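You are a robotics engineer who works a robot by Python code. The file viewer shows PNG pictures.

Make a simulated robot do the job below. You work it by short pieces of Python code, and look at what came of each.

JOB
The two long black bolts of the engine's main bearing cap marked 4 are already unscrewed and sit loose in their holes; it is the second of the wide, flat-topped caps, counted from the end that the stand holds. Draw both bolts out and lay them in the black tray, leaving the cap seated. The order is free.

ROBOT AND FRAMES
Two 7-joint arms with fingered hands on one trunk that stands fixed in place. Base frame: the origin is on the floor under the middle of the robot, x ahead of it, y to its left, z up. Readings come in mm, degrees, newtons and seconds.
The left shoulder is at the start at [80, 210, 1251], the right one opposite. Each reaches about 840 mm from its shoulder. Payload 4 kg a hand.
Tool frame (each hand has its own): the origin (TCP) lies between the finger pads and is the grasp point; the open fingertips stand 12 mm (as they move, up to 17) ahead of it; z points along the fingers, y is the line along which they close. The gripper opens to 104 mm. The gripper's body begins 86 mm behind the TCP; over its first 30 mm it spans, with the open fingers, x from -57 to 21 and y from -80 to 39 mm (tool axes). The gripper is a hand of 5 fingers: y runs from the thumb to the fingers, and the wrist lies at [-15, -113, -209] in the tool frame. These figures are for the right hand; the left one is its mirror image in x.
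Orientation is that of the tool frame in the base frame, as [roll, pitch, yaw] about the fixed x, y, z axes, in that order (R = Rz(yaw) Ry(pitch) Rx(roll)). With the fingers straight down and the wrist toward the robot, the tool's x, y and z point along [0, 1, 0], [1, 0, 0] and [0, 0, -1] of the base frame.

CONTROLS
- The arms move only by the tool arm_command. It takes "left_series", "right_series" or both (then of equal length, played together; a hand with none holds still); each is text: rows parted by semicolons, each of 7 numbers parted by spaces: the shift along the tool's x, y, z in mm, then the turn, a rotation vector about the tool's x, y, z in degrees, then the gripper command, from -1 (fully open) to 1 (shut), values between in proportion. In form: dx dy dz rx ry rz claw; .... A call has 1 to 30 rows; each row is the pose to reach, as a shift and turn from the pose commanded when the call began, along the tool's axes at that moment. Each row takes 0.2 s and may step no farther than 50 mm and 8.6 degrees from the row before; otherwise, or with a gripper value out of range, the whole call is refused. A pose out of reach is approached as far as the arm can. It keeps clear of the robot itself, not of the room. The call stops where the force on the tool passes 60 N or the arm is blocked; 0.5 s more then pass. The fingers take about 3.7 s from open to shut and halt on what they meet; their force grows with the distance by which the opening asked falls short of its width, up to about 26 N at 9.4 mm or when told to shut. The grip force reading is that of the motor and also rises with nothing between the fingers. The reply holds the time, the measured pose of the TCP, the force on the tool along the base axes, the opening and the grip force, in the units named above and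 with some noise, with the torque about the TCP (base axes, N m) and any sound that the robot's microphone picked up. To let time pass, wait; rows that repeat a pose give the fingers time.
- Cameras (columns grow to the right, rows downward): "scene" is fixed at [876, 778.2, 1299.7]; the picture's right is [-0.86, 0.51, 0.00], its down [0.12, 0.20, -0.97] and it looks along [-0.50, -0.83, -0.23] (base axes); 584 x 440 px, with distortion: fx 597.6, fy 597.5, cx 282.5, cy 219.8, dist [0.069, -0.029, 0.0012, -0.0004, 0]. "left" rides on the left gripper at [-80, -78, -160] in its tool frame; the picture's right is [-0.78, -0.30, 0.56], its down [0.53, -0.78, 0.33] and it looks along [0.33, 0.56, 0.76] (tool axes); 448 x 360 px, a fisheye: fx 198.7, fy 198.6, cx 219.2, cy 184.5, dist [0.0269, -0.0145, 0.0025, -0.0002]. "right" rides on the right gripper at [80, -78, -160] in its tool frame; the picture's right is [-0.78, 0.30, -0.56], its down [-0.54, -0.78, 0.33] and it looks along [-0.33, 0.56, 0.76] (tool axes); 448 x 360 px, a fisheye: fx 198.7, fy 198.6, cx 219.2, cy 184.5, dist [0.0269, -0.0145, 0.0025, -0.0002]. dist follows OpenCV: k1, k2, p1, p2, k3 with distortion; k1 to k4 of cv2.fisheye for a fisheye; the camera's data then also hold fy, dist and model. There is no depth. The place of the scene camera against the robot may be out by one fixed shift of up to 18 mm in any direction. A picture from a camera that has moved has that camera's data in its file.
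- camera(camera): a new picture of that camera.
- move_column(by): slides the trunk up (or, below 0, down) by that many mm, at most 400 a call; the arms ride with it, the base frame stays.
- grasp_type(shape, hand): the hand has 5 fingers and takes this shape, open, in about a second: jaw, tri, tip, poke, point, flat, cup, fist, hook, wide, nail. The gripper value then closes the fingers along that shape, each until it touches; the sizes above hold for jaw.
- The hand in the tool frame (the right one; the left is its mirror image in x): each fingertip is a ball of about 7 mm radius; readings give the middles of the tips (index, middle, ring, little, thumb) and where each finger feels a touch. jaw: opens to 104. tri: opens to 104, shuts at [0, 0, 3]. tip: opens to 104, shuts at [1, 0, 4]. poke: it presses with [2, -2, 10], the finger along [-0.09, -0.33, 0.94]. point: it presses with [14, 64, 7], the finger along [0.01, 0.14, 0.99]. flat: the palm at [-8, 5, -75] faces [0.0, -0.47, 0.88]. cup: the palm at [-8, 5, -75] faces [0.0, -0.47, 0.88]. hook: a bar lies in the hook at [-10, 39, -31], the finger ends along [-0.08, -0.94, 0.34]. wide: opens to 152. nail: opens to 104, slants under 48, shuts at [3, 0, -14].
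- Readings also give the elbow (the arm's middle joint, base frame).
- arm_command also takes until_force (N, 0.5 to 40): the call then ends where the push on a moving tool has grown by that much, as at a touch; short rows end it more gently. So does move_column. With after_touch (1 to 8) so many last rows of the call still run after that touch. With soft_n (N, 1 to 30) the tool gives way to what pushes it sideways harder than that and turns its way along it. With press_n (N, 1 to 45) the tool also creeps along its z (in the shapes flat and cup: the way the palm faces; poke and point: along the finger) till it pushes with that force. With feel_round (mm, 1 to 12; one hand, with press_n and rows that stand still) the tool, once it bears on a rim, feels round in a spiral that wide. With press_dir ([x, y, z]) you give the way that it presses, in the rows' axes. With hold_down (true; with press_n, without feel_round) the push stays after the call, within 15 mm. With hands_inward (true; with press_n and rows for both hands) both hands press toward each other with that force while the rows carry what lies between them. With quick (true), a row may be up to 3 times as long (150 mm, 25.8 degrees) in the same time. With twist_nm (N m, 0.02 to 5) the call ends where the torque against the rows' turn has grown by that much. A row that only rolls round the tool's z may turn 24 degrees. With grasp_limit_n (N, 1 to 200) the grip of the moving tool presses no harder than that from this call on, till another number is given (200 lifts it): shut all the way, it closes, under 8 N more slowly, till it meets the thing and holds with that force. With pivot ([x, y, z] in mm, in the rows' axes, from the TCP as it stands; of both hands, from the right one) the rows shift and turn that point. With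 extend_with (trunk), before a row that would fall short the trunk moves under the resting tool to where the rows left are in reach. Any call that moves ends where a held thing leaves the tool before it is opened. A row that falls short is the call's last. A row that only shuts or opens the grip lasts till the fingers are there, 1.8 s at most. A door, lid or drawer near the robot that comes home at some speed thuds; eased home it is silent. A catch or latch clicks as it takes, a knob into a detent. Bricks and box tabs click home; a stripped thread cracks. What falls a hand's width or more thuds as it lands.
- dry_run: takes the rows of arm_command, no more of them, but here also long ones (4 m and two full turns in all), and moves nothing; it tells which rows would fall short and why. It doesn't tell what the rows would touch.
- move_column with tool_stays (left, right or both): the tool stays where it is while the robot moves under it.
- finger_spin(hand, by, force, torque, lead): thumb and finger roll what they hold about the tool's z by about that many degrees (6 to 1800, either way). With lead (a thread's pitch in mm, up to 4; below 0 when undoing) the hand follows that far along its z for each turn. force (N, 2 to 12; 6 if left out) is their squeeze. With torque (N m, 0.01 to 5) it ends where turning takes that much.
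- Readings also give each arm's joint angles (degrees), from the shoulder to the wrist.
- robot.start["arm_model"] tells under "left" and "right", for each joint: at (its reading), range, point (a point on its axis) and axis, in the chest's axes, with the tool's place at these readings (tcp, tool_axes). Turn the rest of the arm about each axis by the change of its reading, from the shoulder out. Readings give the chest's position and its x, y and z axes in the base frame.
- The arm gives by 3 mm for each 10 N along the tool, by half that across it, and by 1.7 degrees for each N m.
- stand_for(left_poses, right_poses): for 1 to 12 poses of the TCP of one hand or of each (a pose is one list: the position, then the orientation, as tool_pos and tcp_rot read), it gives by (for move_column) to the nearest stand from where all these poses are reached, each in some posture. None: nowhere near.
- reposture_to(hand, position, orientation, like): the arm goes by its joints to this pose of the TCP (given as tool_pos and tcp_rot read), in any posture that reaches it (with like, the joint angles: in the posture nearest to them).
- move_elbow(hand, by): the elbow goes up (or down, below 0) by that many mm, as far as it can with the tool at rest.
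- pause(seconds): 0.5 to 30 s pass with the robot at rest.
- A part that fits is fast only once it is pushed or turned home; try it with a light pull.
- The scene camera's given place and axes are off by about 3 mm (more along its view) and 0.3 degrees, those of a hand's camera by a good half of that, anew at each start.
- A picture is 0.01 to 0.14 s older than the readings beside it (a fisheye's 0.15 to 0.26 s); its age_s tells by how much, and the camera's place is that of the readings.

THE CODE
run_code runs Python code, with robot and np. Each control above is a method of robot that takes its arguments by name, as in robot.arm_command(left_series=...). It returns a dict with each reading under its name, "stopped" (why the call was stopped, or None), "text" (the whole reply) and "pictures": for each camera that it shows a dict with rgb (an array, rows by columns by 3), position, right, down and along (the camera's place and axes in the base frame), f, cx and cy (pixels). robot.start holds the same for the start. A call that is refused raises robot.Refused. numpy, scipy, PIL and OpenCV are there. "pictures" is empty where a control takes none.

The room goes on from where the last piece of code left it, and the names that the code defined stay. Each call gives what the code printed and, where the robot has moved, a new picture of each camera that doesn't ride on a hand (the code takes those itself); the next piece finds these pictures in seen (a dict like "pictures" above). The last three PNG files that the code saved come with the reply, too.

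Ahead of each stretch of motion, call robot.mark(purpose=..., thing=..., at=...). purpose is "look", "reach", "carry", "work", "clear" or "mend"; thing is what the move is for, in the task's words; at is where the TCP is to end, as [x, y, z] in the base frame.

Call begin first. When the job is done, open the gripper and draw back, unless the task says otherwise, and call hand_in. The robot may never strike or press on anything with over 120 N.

Request:
begin()

```text
The code runs in /workdir/runs/start0.
time: 0.0
left_tool_pos: [413.0, 410.1, 1192.4]
left_tcp_rot: [180.0, 0.1, 90.0]
left_contact_force: [0.5, 0.0, -0.4]
left_ft_torque: [0.02, 0.0, 0.01]
left_gripper_width: 103.9
left_gripper_force: 0.1
left_shape: jaw
left_fingertips: [[-6.1, 58.2, 3.2], [10.0, 58.6, 4.0], [28.4, 60.0, -0.3], [43.7, 56.6, -19.4], [0.2, -60.0, 2.3]]
left_joint angles: [69.6, 70.7, -28.7, 103.8, 65.8, -115.4, 6.9]
left_elbow: [165.5, 474.9, 1134.6]
right_tool_pos: [595.9, -59.5, 1164.7]
right_tcp_rot: [-179.9, 0.1, 90.0]
right_contact_force: [-0.3, 0.2, 0.1]
right_ft_torque: [0.02, -0.01, 0.0]
right_gripper_width: 103.6
right_gripper_force: 0.0
right_shape: jaw
right_fingertips: [[5.5, 58.2, 2.4], [-10.7, 59.1, 3.9], [-28.1, 58.9, -0.2], [-42.7, 57.0, -19.0], [-0.5, -58.8, 2.2]]
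right_joint angles: [-8.1, 68.4, -15.9, 78.9, 3.8, -110.6, 21.3]
right_elbow: [349.2, -176.4, 1126.5]
trunk travel left (down, up): [-626.0, 214.0]
chest position: [2.8, 1.6, 1251.2]
chest axes: [[1.0, 0.0002, -0.0027], [-0.0002, 1.0, -0.0013], [0.0027, 0.0013, 1.0]]
at 0 s; pictures: scene
```

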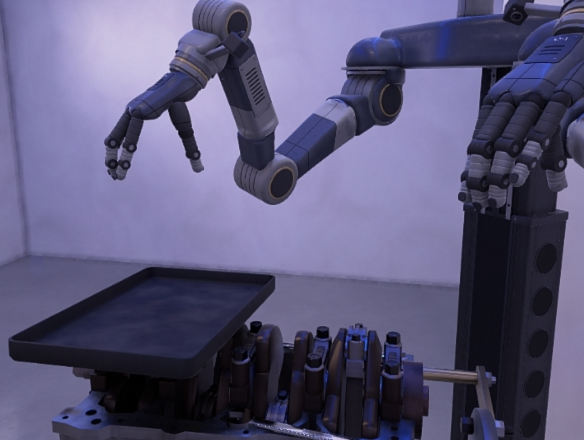

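```python
from PIL import Image
import cv2
print({k:v for k,v in robot.start.items() if k not in('pictures','text')})
P={}
for c in ['scene','left','right']:
    r=robot.camera(camera=c)
    p=r['pictures'][c]; P[c]=p
    print(c,{k:v for k,v in p.items() if k!='rgb'})
    im=Image.fromarray(p['rgb']); im=im.resize((im.width*2,im.height*2),Image.LANCZOS); im.save(f'{c}.png')
```

```text
{'stopped': None, 'time': 0.0, 'left_tool_pos': [413.0, 410.1, 1192.4], 'left_tcp_rot': [180.0, 0.1, 90.0], 'left_contact_force': [0.5, 0.0, -0.4], 'left_ft_torque': [0.02, 0.0, 0.01], 'left_gripper_width': 103.9, 'left_gripper_force': 0.1, 'left_shape': 'jaw', 'left_fingertips': [[-6.1, 58.2, 3.2], [10.0, 58.6, 4.0], [28.4, 60.0, -0.3], [43.7, 56.6, -19.4], [0.2, -60.0, 2.3]], 'left_joint angles': [69.6, 70.7, -28.7, 103.8, 65.8, -115.4, 6.9], 'left_elbow': [165.5, 474.9, 1134.6], 'right_tool_pos': [595.9, -59.5, 1164.7], 'right_tcp_rot': [-179.9, 0.1, 90.0], 'right_contact_force': [-0.3, 0.2, 0.1], 'right_ft_torque': [0.02, -0.01, 0.0], 'right_gripper_width': 103.6, 'right_gripper_force': 0.0, 'right_shape': 'jaw', 'right_fingertips': [[5.5, 58.2, 2.4], [-10.7, 59.1, 3.9], [-28.1, 58.9, -0.2], [-42.7, 57.0, -19.0], [-0.5, -58.8, 2.2]], 'right_joint angles': [-8.1, 68.4, -15.9, 78.9, 3.8, -110.6, 21.3], 'right_elbow': [349.2, -176.4, 1126.5], 'trunk travel left (down, up)': [-626.0, 214.0], 'chest position': [2.8, 1.6, 1251.2], 'chest axes': [[1.0, 0.0002, -0.0027], [-0.0002, 1.0, -0.0013], [0.0027, 0.0013, 1.0]], 'arm_model': {'left': {'at': [69.62, 70.66, -28.68, 103.84, 65.76, -115.39, 6.94], 'range': [[-107.0, 107.0], [-66.0, 124.0], [-147.0, 147.0], [2.0, 147.0], [-164.0, 164.0], [-115.0, 115.0], [-172.0, 172.0]], 'point': [[76.4, 208.3, 70.6], [76.6, 208.4, 0.6], [106.3, 288.0, -29.0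], [164.5, 471.8, -114.7], [199.1, 443.5, -27.4], [291.7, 420.9, 152.9], [334.1, 421.0, 97.2]], 'axis': [[-0.0027, -0.0013, 1.0], [0.9374, -0.3483, 0.0021], [-0.3295, -0.8849, 0.3291], [0.7682, -0.4539, -0.4514], [-0.4541, 0.1107, -0.8841], [-0.0961, -0.9926, -0.0749], [-0.6055, -0.0014, 0.7959]], 'slides': [False, False, False, False, False, False, False], 'tcp': [406.1, 406.3, -55.8], 'tool_axes': [[-0.0001, 1.0, 0.0017], [1.0, 0.0001, 0.0046], [0.0046, 0.0017, -1.0]]}, 'right': {'at': [-8.1, 68.37, -15.89, 78.91, 3.76, -110.57, 21.31], 'range': [[-107.0, 107.0], [-66.0, 124.0], [-147.0, 147.0], [2.0, 147.0], [-164.0, 164.0], [-115.0, 115.0], [-172.0, 172.0]], 'point': [[76.4, -211.7, 70.0], [76.6, -211.6, 0.0], [159.5, -199.8, -32.9], [346.8, -178.6, -127.7], [376.1, -147.3, -39.5], [474.4, -78.1, 125.4], [516.7, -78.0, 69.7]], 'axis': [[0.0027, 0.0013, -1.0], [0.141, -0.99, -0.0009], [0.9213, 0.1315, -0.366], [0.2349, -0.9383, 0.254], [0.4815, 0.3393, 0.8081], [0.2898, -0.9318, 0.2185], [0.6053, 0.0016, -0.796]], 'slides': [False, False, False, False, False, False, False], 'tcp': [588.7, -62.7, -83.3], 'tool_axes': [[-0.0005, 1.0, 0.0016], [1.0, 0.0005, 0.0043], [0.0043, 0.0016, -1.0]]}}}
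scene {'position': array([ 876. ,  778.2, 1299.7]), 'right': array([-0.8582,  0.5133,  0.    ]), 'down': array([ 0.1187,  0.1985, -0.9729]), 'along': array([-0.4994, -0.8349, -0.2313]), 'f': 597.6, 'cx': 282.5, 'cy': 219.8, 'fy': 597.5, 'dist': array([ 0.069 , -0.029 ,  0.0012, -0.0004,  0.    ]), 'model': 'radial', 'age_s': 0.124}
left {'position': array([ 334.4,  329.9, 1351.2]), 'right': array([-0.2972, -0.7763, -0.556 ]), 'down': array([-0.7778,  0.5345, -0.3305]), 'along': array([ 0.5538,  0.3342, -0.7627]), 'f': 198.7, 'cx': 219.2, 'cy': 184.5, 'fy': 198.6, 'dist': array([ 0.0269, -0.0145,  0.0025, -0.0002]), 'model': 'fisheye', 'age_s': 0.223}
right {'position': array([ 516.5,   21.4, 1325.3]), 'right': array([ 0.2971, -0.7752,  0.5575]), 'down': array([-0.7767, -0.5358, -0.3312]), 'along': array([ 0.5554, -0.3346, -0.7613]), 'f': 198.7, 'cx': 219.2, 'cy': 184.5, 'fy': 198.6, 'dist': array([ 0.0269, -0.0145,  0.0025, -0.0002]), 'model': 'fisheye', 'age_s': 0.221}
at 0 s; pictures: scene.png, left.png, right.png
```

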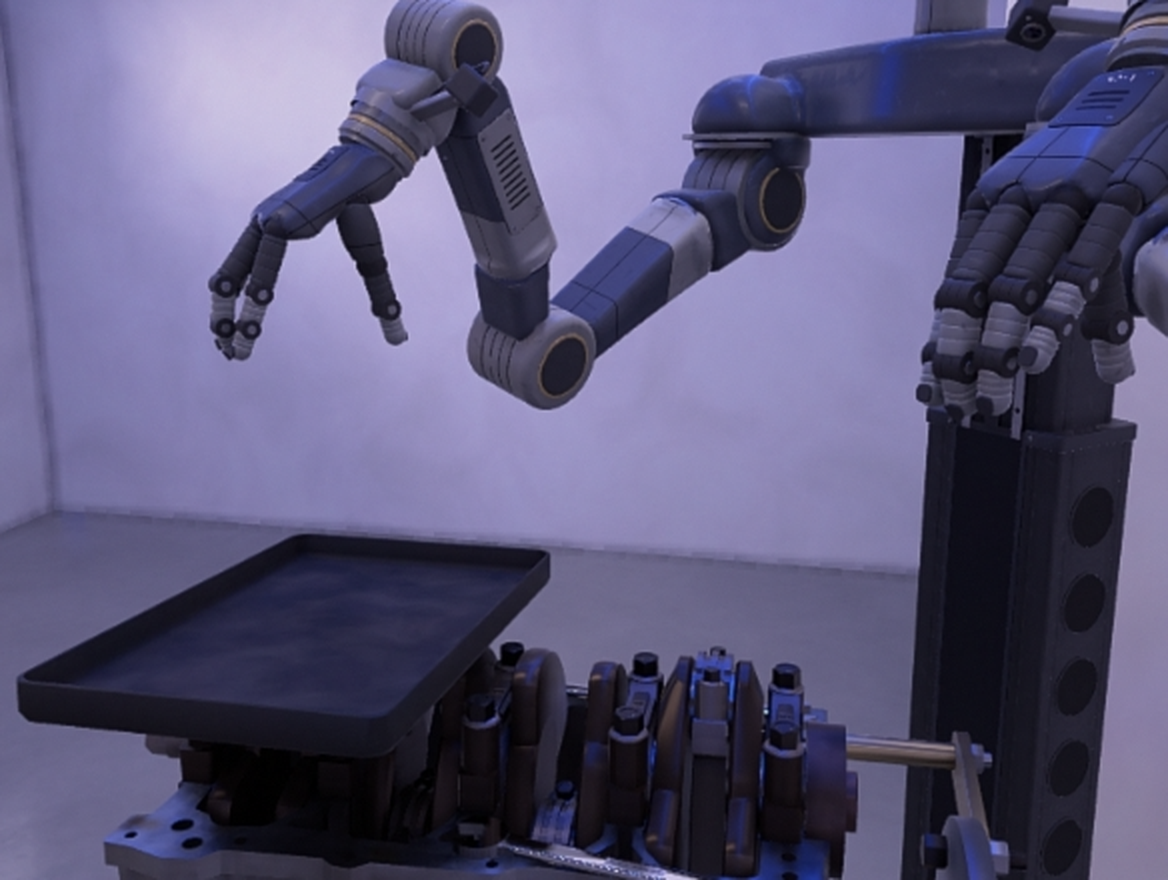

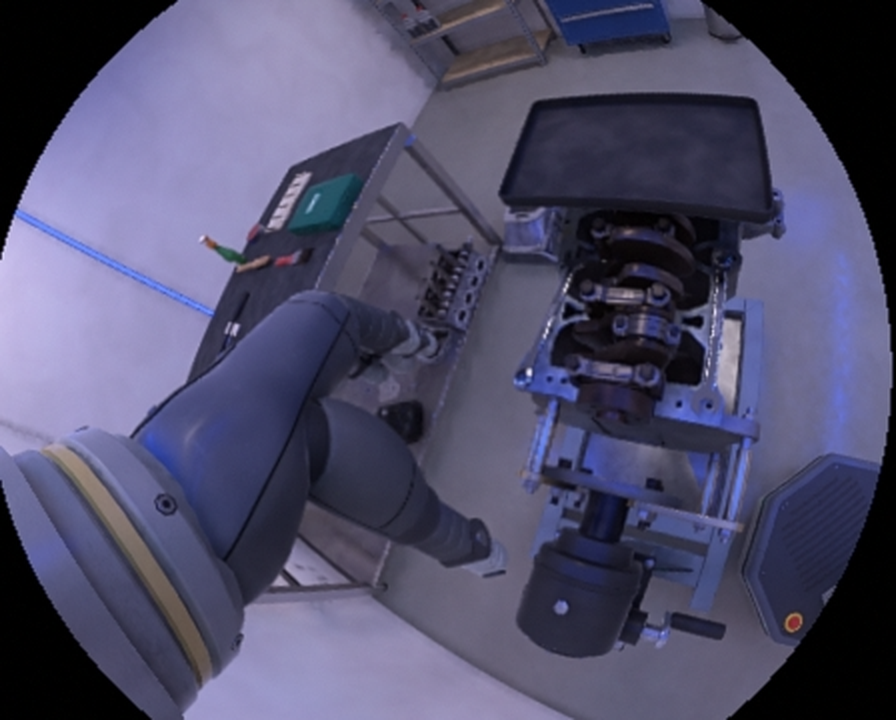

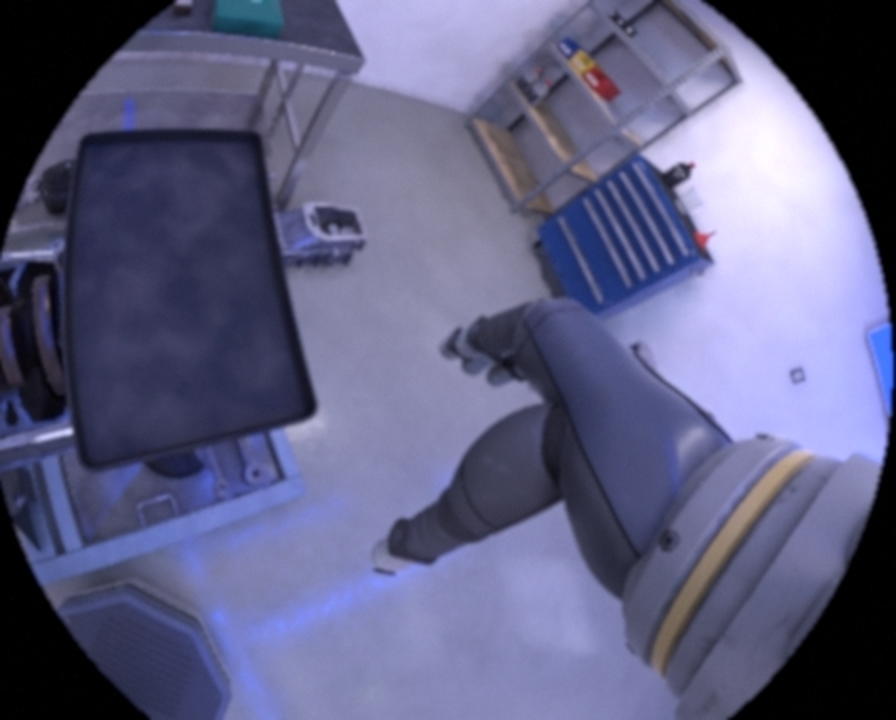

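```python
def crop(p,x0,y0,x1,y1,s,name,gamma=0.7):
    im=p['rgb'][y0:y1,x0:x1].astype(float)/255
    im=(im**gamma*255).astype(np.uint8)
    im=cv2.resize(im,None,fx=s,fy=s,interpolation=cv2.INTER_CUBIC)
    Image.fromarray(im).save(name)
def avg(c,n=6):
    ps=[robot.camera(camera=c)['pictures'][c] for i in range(n)]
    p=dict(ps[-1]); p['rgb']=np.mean([q['rgb'].astype(float) for q in ps],0).round().astype(np.uint8)
    for k in ['position','right','down','along']:
        p[k]=np.mean([q[k] for q in ps],0)
    return p
for c in P: P[c]=avg(c)
crop(P['scene'],220,300,440,440,6,'a.png')
crop(P['left'],250,90,390,230,8,'b.png')
```

```text
at 0 s; pictures: a.png, b.png
```

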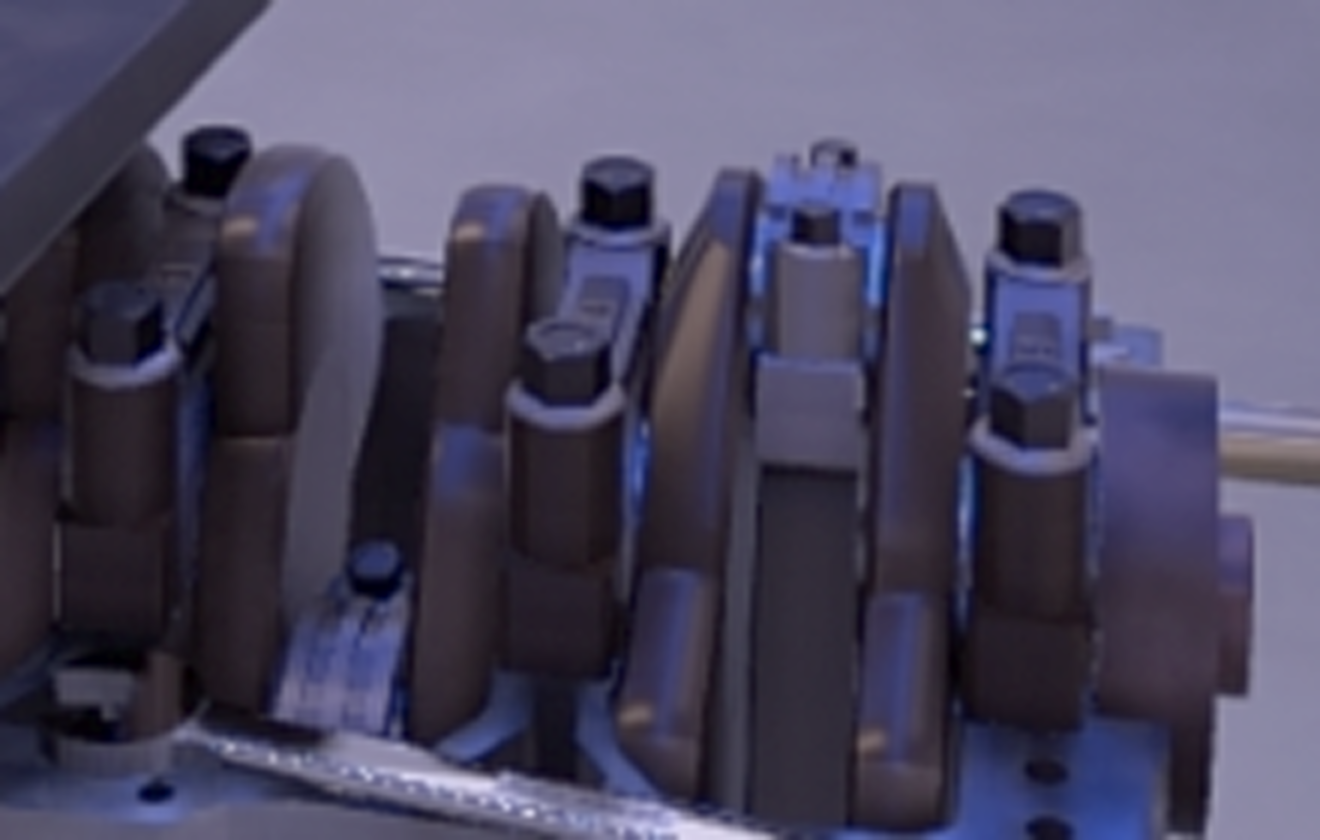

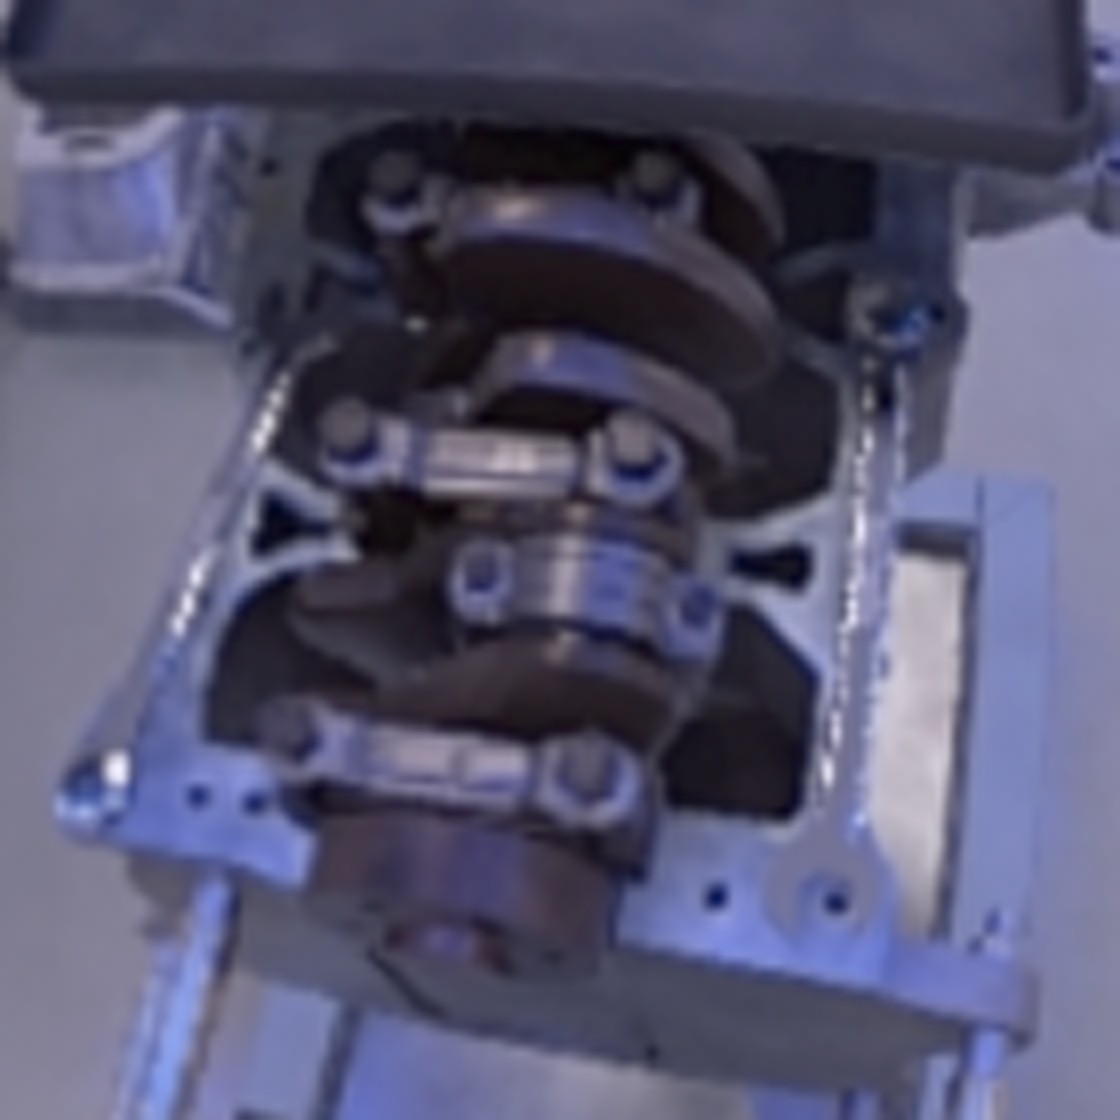

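```python
def ray(p,u,v):
    K=np.array([[p['f'],0,p['cx']],[0,p['fy'],p['cy']],[0,0,1.]])
    pt=np.array([[[u,v]]],float)
    if p['model']=='fisheye': n=cv2.fisheye.undistortPoints(pt,K,np.array(p['dist'],float))[0,0]
    else: n=cv2.undistortPoints(pt,K,np.array(p['dist'],float))[0,0]
    d=n[0]*np.array(p['right'])+n[1]*np.array(p['down'])+np.array(p['along'])
    return np.array(p['position'],float),d/np.linalg.norm(d)
def proj(p,X):
    X=np.atleast_2d(np.array(X,float))-p['position']
    c=np.stack([X@p['right'],X@p['down'],X@p['along']],1)
    K=np.array([[p['f'],0,p['cx']],[0,p['fy'],p['cy']],[0,0,1.]])
    if p['model']=='fisheye': uv,_=cv2.fisheye.projectPoints(c[None],np.zeros(3),np.zeros(3),K,np.array(p['dist'],float))
    else: uv,_=cv2.projectPoints(c,np.zeros(3),np.zeros(3),K,np.array(p['dist'],float))
    return uv.reshape(-1,2)
def tri(rays):
    A=np.zeros((3,3));b=np.zeros(3)
    for o,d in rays:
        M=np.eye(3)-np.outer(d,d);A+=M;b+=M@o
    X=np.linalg.solve(A,b)
    return X,[round(float(np.linalg.norm(np.cross(X-o,d))),1) for o,d in rays]
def un(x0,y0,s,u,v): return x0+(u+.5)/s-.5,y0+(v+.5)/s-.5
def onz(r,z):
    o,d=r;return o+d*(z-o[2])/d[2]
np.set_printoptions(precision=1,suppress=True)
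pairs={'5far':((1040,205),(588,765)),'5near':((1030,382),(290,728)),'4far':((617,170),(634,440)),'4near':((567,338),(347,425)),'3far':((217,138),(655,172)),'3near':((120,298),(392,172)),'rodnear':((815,210),(483,570)),'rodfar':((833,150),(697,607))}
B={}
for k,(s,l) in pairs.items():
    X,e=tri([ray(P['scene'],*un(220,300,6,*s)),ray(P['left'],*un(250,90,8,*l))]);B[k]=X;print(k,X,e)
# tray
T={'A':((20,680),(533,100),(258,131)),'B':((300,535),(755,97),(316,410)),'C':((550,553),(775,215),(88,465)),'D':((385,718),(500,195),(82,135))}
for k,(s,l,r) in T.items():
    print(k,*tri([ray(P['scene'],*un(0,0,2,*s)),ray(P['left'],*un(0,0,2,*l)),ray(P['right'],*un(0,0,2,*r))]))
```

```text
5far [ 448.6  299.7 1019.2] [3.7, 3.7]
5near [ 495.7  351.3 1017.7] [3.5, 3.5]
4far [ 507.1  246.4 1019.4] [3.0, 3.0]
4near [ 554.7  299.3 1019. ] [3.5, 3.5]
3far [ 565.4  193.9 1019.4] [2.4, 2.4]
3near [ 613.4  245.9 1018.9] [2.7, 2.7]
rodnear [ 497.3  294.7 1027.5] [3.2, 3.2]
rodfar [ 465.1  259.2 1018.9] [3.2, 3.2]
A [ 826.9  183.9 1056.9] [3.8, 3.4, 3.3]
B [ 623.7  -19.  1039.2] [4.6, 0.9, 4.0]
C [ 495.3  106.  1035.3] [8.1, 1.7, 9.3]
D [ 697.9  310.4 1056.4] [6.9, 2.6, 5.6]
at 0 s; pictures: none, as the robot has not moved
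```

```python
from scipy.spatial.transform import Rotation as Rot
def RM(rpy): return Rot.from_euler('xyz',rpy,degrees=True).as_matrix()
def tips(r,h='left'):
    return np.array(r[h+'_tool_pos'])+np.array(r[h+'_fingertips'])@RM(r[h+'_tcp_rot']).T
def cropm(p,x0,y0,x1,y1,s,name,pts=None,gamma=0.7,rad=4):
    im=p['rgb'][y0:y1,x0:x1].astype(float)/255
    im=(im**gamma*255).astype(np.uint8)
    im=cv2.resize(im,None,fx=s,fy=s,interpolation=cv2.INTER_CUBIC)
    if pts is not None:
        for u,v in proj(p,pts):
            cv2.circle(im,(int((u-x0+.5)*s),int((v-y0+.5)*s)),rad,(255,255,0),1)
    if name: Image.fromarray(im).save(name)
    return im
a=cropm(P['scene'],90,110,220,210,6,None,tips(robot.start,'right'))
b=cropm(P['scene'],450,130,580,230,6,None,tips(robot.start,'left'))
Image.fromarray(np.hstack([a,b])).save('a.png')
cropm(P['scene'],0,250,290,400,5,'b.png')
cropm(P['left'],240,35,400,125,8,'c.png');
```

```text
at 0 s; pictures: a.png, b.png, c.png
```

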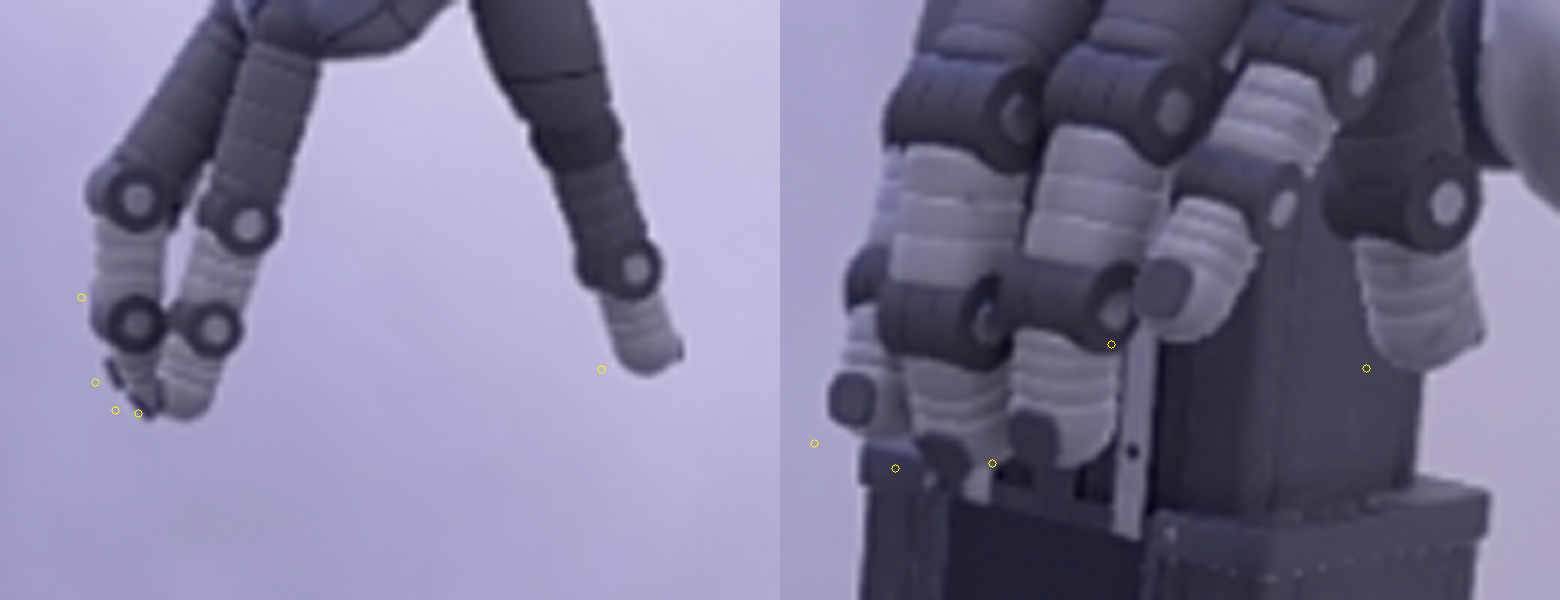

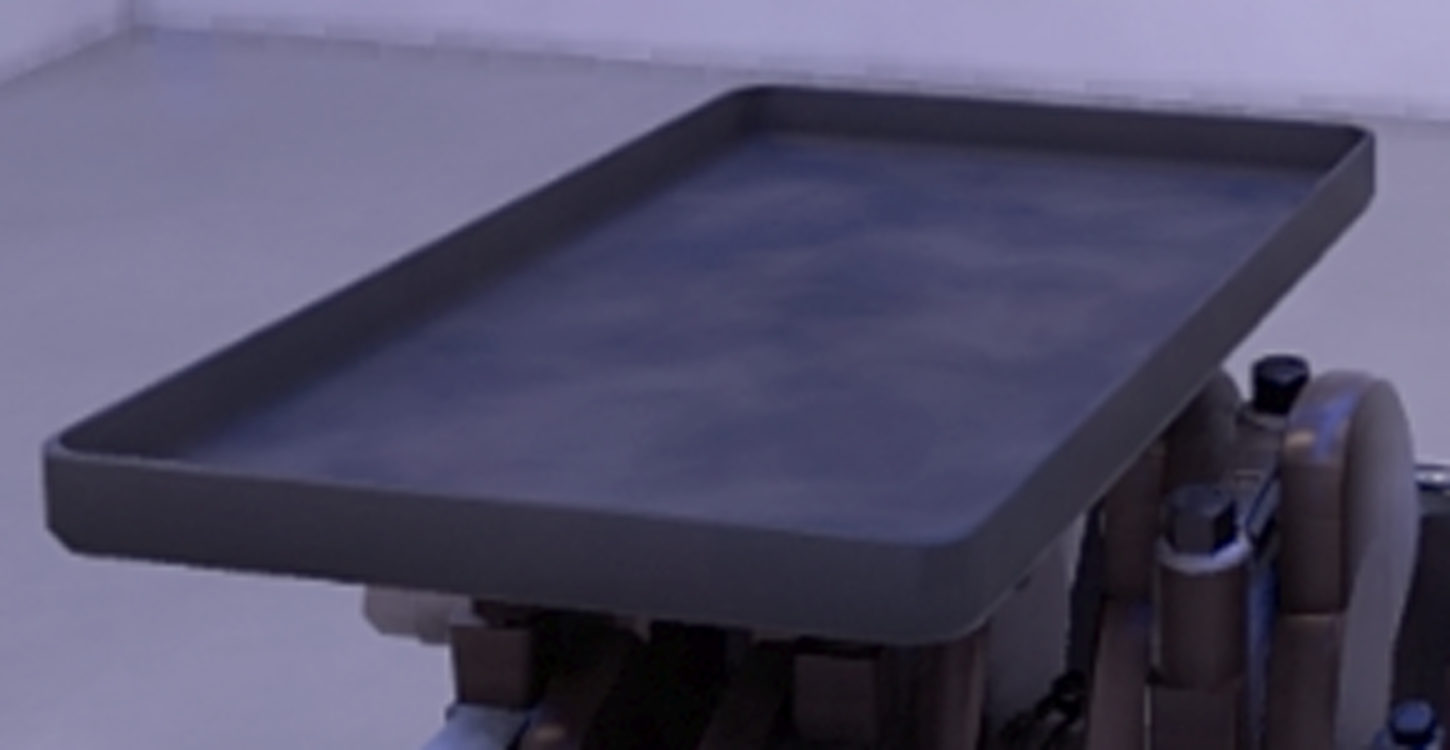

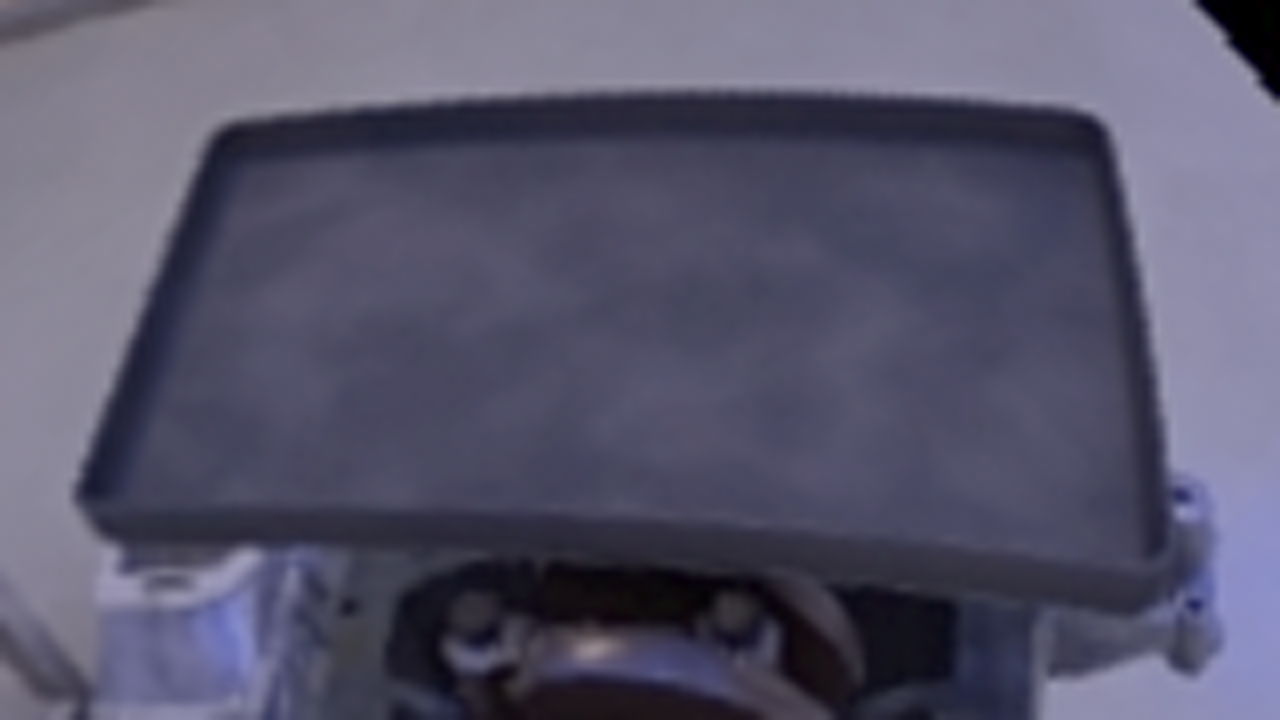

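```python
from scipy.optimize import least_squares
tr,tl=tips(robot.start,'right'),tips(robot.start,'left')
obs=[(tr[4],un(90,110,6,648,347)),(tr[0],un(90,110,6,185,392)),(tl[4],un(450,130,6,1425-780,322)),(tl[3],un(450,130,6,1190-780,292)),(tl[2],un(450,130,6,1065-780,420))]
def sc(x,p=None):
    p=dict(p or P['scene']);p['position']=np.array(p['position'])+x[:3]
    R=Rot.from_rotvec(np.radians(x[3:6])).as_matrix()
    for k in['right','down','along']:p[k]=R@p[k]
    return p
def res(x):
    p=sc(x);r=[]
    for X,uv in obs:r+=list(proj(p,X)[0]-uv)
    for k,(s,l) in pairs.items():
        (o1,d1),(o2,d2)=ray(p,*un(220,300,6,*s)),ray(P['left'],*un(250,90,8,*l));n=np.cross(d1,d2);r.append((o1-o2)@n/np.linalg.norm(n)/3)
    r+=list(x[:3]/10)+list(x[3:]/0.2)
    return r
s=least_squares(res,np.zeros(6));SX=s.x;print(SX,np.array(res(SX)))
ps=sc(SX)
for k,(s,l) in pairs.items():
    X,e=tri([ray(ps,*un(220,300,6,*s)),ray(P['left'],*un(250,90,8,*l))]);B[k]=X;print(k,X,e)
T={'A':((52,445),(220,128),(258,131)),'B':((748,87),(1100,118),(315,413)),'C':((1368,128),(1165,562),(86,465)),'D':((955,545),(80,500),(82,133))}
TC={}
for k,(s,l,r) in T.items():
    TC[k],e=tri([ray(ps,*un(0,250,5,*s)),ray(P['left'],*un(240,35,8,*l)),ray(P['right'],*un(0,0,2,*r))]);print(k,TC[k],e)
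```

```text
[10.8 -2.8 -5.8 -0.1 -0.1 -0. ] [-0.4 -0.   0.3 -0.4  0.6  0.7 -0.6  0.5  0.1 -0.7  0.   0.2 -0.1 -0.3
 -0.1 -0.3  0.1  0.1  1.1 -0.3 -0.6 -0.5 -0.6 -0.1]
5far [ 454.5  295.9 1010.2] [0.0, 0.0]
5near [ 502.7  349.  1009.3] [0.3, 0.3]
4far [ 514.3  241.8 1010.5] [0.1, 0.1]
4near [ 562.9  296.3 1010.8] [0.5, 0.5]
3far [ 573.5  188.5 1010.8] [0.2, 0.2]
3near [ 622.4  242.2 1011. ] [0.5, 0.5]
rodnear [ 504.4  291.2 1018.8] [0.1, 0.1]
rodfar [ 471.3  254.6 1009.7] [0.1, 0.1]
A [ 834.3  183.6 1051.8] [0.3, 0.3, 0.5]
B [ 629.3  -23.6 1031.1] [1.4, 1.1, 1.7]
C [ 501.7  104.3 1033. ] [1.0, 1.1, 1.5]
D [ 706.   311.9 1052.6] [1.7, 1.8, 0.7]
at 0 s; pictures: none, as the robot has not moved
```

```python
robot.mark(purpose='reach',thing='first long black bolt of main bearing cap 4',at=[563,296,1011])
r=robot.grasp_type(shape='tip',hand='right');print(r['text']);last=r
def rpy(R): return list(Rot.from_matrix(R).as_euler('xyz',degrees=True))
def rv(v): return Rot.from_rotvec(np.radians(v)).as_matrix()
RG=RM([180,0,138.3])
def row(p0,R0,p,R,g):
    d=R0.T@(np.array(p)-p0);w=np.degrees(Rot.from_matrix(R0.T@R).as_rotvec())
    return ' '.join(f'{x:.2f}' for x in [*d,*w])+f' {g:.3f}'
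p0=np.array(r['right_tool_pos']);R0=RM(r['right_tcp_rot'])
for k in['4near','4far']:
    b=B[k]
    print(robot.dry_run(right_series=';'.join([row(p0,R0,b+[0,0,80],RG,0),row(p0,R0,b,RG,0),row(p0,R0,b+[0,0,150],RG,0)]))['text'])
```

```text
time: 0.9
left_tool_pos: [413.3, 409.6, 1192.5]
left_tcp_rot: [-179.9, 0.2, 90.0]
left_contact_force: [-0.2, 0.8, -0.1]
left_ft_torque: [-0.01, -0.01, -0.05]
left_gripper_width: 103.9
left_gripper_force: 0.0
left_shape: jaw
left_fingertips: [[-6.1, 58.2, 3.2], [10.0, 58.6, 4.0], [28.4, 60.0, -0.3], [43.7, 56.6, -19.4], [0.2, -60.0, 2.3]]
left_joint angles: [69.5, 70.7, -28.7, 103.8, 65.8, -115.4, 7.0]
left_elbow: [167.6, 471.7, 1137.6]
right_tool_pos: [594.3, -60.1, 1164.5]
right_tcp_rot: [-179.9, 0.1, 90.0]
right_contact_force: [-0.1, -0.4, 0.4]
right_ft_torque: [0.03, -0.01, -0.04]
right_gripper_width: 103.4
right_gripper_force: 0.1
right_shape: tip
right_fingertips: [[0.4, 57.4, 3.2], [-8.2, -3.2, -42.3], [-24.9, -7.9, -49.7], [-37.5, -8.7, -56.1], [-0.5, -58.8, 2.2]]
right_joint angles: [-8.1, 68.4, -15.9, 79.0, 3.7, -110.7, 21.3]
right_elbow: [349.2, -176.4, 1126.5]
trunk travel left (down, up): [-626.0, 214.0]
chest position: [2.7, 1.6, 1251.2]
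chest axes: [[1.0, 0.0, -0.0026], [0.0, 1.0, -0.0013], [0.0026, 0.0013, 1.0]]
every row is in reach
right fingertips at the last pose, as now bent (base frame): [[600.0, 339.0, 1159.0], [566.0, 286.0, 1204.0], [575.0, 273.0, 1212.0], [584.0, 264.0, 1218.0], [523.0, 251.0, 1160.0]]
every row is in reach
right fingertips at the last pose, as now bent (base frame): [[551.0, 285.0, 1159.0], [518.0, 232.0, 1204.0], [527.0, 218.0, 1212.0], [535.0, 210.0, 1218.0], [474.0, 197.0, 1160.0]]
at 1 s; pictures: scene
```

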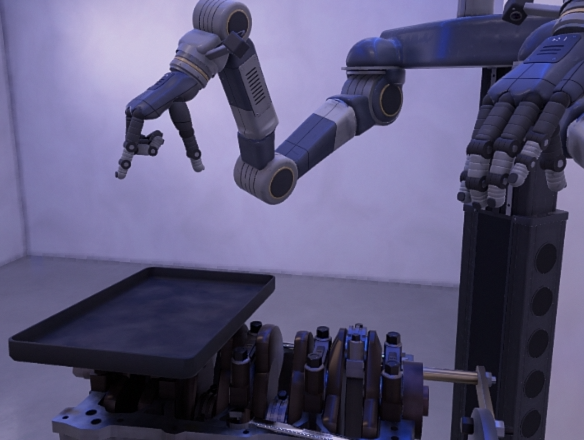

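```python
from scipy.spatial.transform import Slerp
def pose(r=None):
    r=r or last
    return np.array(r['right_tool_pos']),RM(r['right_tcp_rot'])
def show(r):
    print('\n'.join(l for l in r['text'].split('\n') if not l.startswith(('left','chest','trunk'))))
def G(w): return 1-w/52
def ease(t): return t*t*(3-2*t)
def bez(cs,t):
    cs=[np.array(c,float) for c in cs]
    while len(cs)>1: cs=[a+(b-a)*t for a,b in zip(cs,cs[1:])]
    return cs[0]
def slerp(Ra,Rb,t): return Ra@Rot.from_rotvec(t*Rot.from_matrix(Ra.T@Rb).as_rotvec()).as_matrix()
def path(cs,R1,g,n,r0=0,r1=1):
    p0,R0=pose();rows=[]
    for i in range(1,n+1):
        t=i/n
        rows.append(row(p0,R0,bez([p0,*cs],ease(t)),slerp(R0,R1,ease(np.clip((t-r0)/(r1-r0),0,1))),g))
    return ';'.join(rows)
b=B['4near']
rows=path([b+[4,-50,120],b+[0,0,50]],RG,G(36),18)
last=robot.arm_command(right_series=rows);show(last)
V1={c:avg(c) for c in['scene','left','right']}
pts=np.vstack([tips(last,'right')[[0,4]],[B[k] for k in B]])
cropm(V1['right'],0,0,448,360,2,'a.png',pts)
cropm(V1['right'],120,140,260,300,7,'b.png',pts)
cropm(V1['scene'],240,260,420,420,6,'c.png',pts);
```

```text
time: 5.5
right_tool_pos: [563.3, 295.5, 1061.1]
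right_tcp_rot: [180.0, 0.1, 138.5]
right_contact_force: [-0.1, 0.5, 0.0]
right_ft_torque: [-0.01, 0.0, 0.0]
right_gripper_width: 34.6
right_gripper_force: 0.0
right_shape: tip
right_fingertips: [[-0.4, 24.7, 4.0], [-8.7, -4.0, -47.0], [-25.2, -7.3, -54.6], [-36.8, -8.5, -62.2], [0.1, -25.9, 2.3]]
right_joint angles: [-41.3, 81.9, -17.5, 21.3, 18.2, -65.0, -0.7]
right_elbow: [305.8, -20.5, 1191.4]
right joints allow a turn about the tool's z of: [40.0, -20.0]
at 6 s; pictures: scene, a.png, b.png, c.png
```

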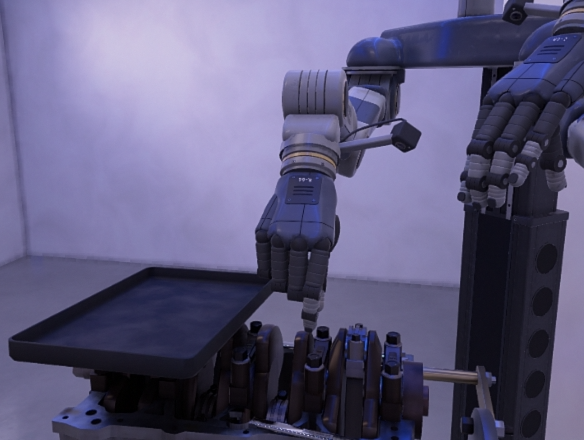

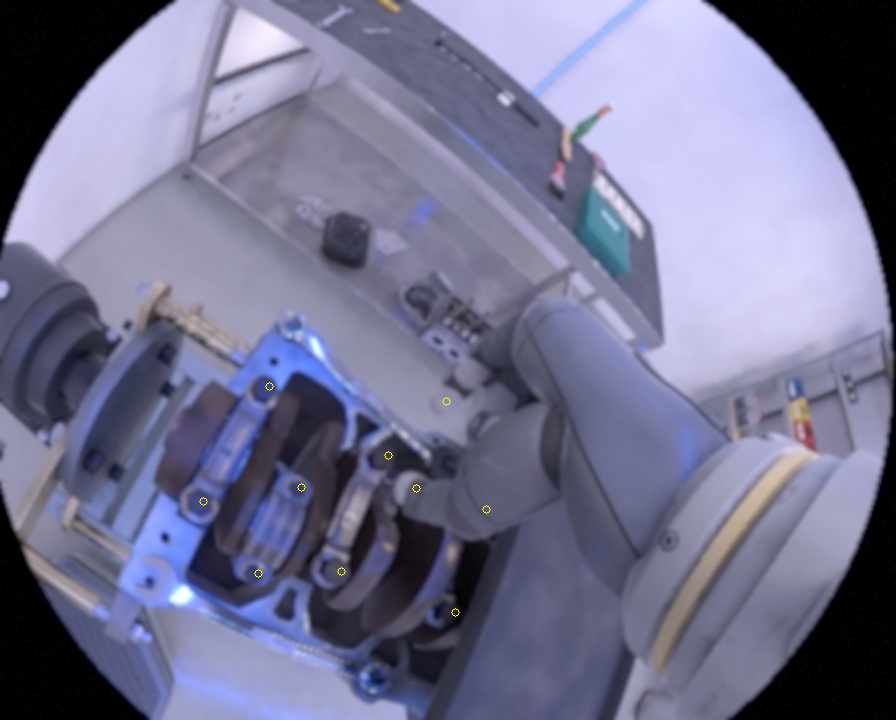

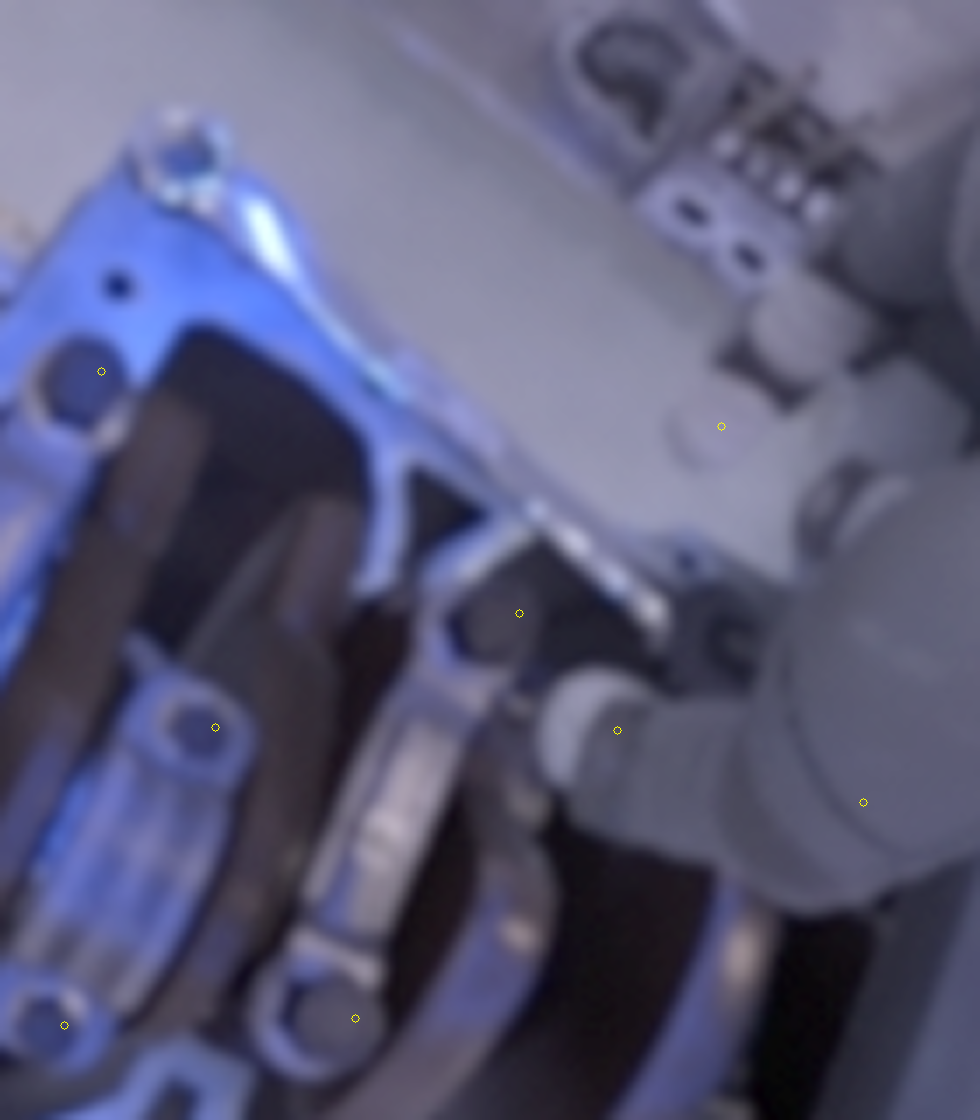

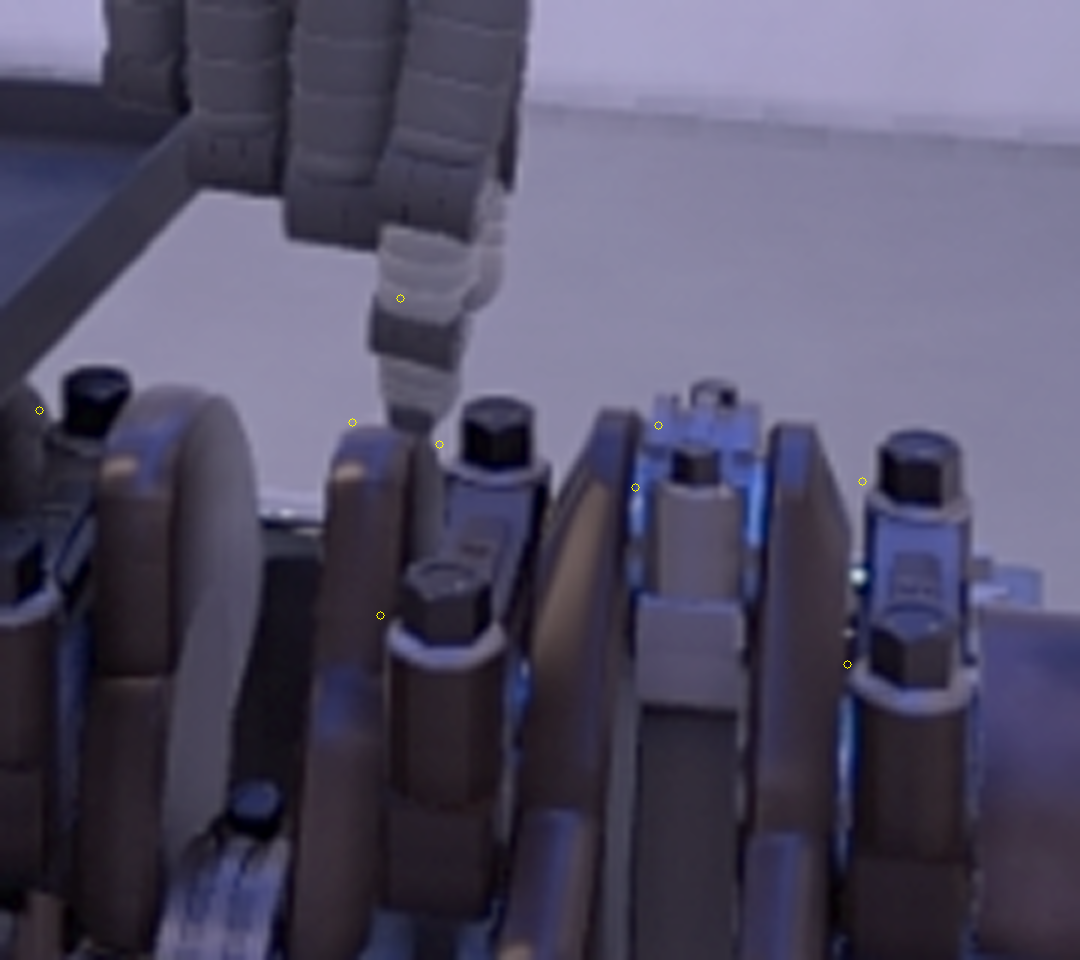

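```python
def circ(im,p,x0,y0,s,X,rad,col=(0,255,0),normal=None):
    X=np.array(X,float);n=X-p['position'] if normal is None else np.array(normal,float);n/=np.linalg.norm(n)
    a=np.cross(n,[1,0.3,0]);a/=np.linalg.norm(a);c=np.cross(n,a)
    t=np.linspace(0,2*np.pi,24);uv=proj(p,X+rad*(np.outer(np.cos(t),a)+np.outer(np.sin(t),c)))
    for u,v in uv: cv2.circle(im,(int((u-x0+.5)*s),int((v-y0+.5)*s)),1,col,-1)
def over(p,X,half,s,name,r=None,bolts=('4near','4far'),gamma=0.7):
    r=r or last
    u,v=proj(p,X)[0];H,W=p['rgb'].shape[:2]
    x0=int(np.clip(u-half,0,W-2*half));y0=int(np.clip(v-half,0,H-2*half))
    im=cropm(p,x0,y0,x0+2*half,y0+2*half,s,None,gamma=gamma)
    if bolts is not None:
        for t in tips(r,'right')[[0,4]]: circ(im,p,x0,y0,s,t,7)
        for k in bolts:
            circ(im,p,x0,y0,s,B[k],7.5,(255,255,0),[0,0,1]);circ(im,p,x0,y0,s,B[k]-[0,0,11],10.5,(255,0,0),[0,0,1])
    if name: Image.fromarray(im).save(name);print(name,x0,y0,s)
    return im
m=(B['4near']+B['4far'])/2+[0,0,15]
over(sc(SX,V1['scene']),m,48,10,'a.png');over(V1['left'],m,30,16,'b.png');over(V1['right'],m,60,8,'c.png');
```

```text
a.png 270 280 10
b.png 278 109 16
c.png 128 194 8
at 6 s; pictures: a.png, b.png, c.png
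```

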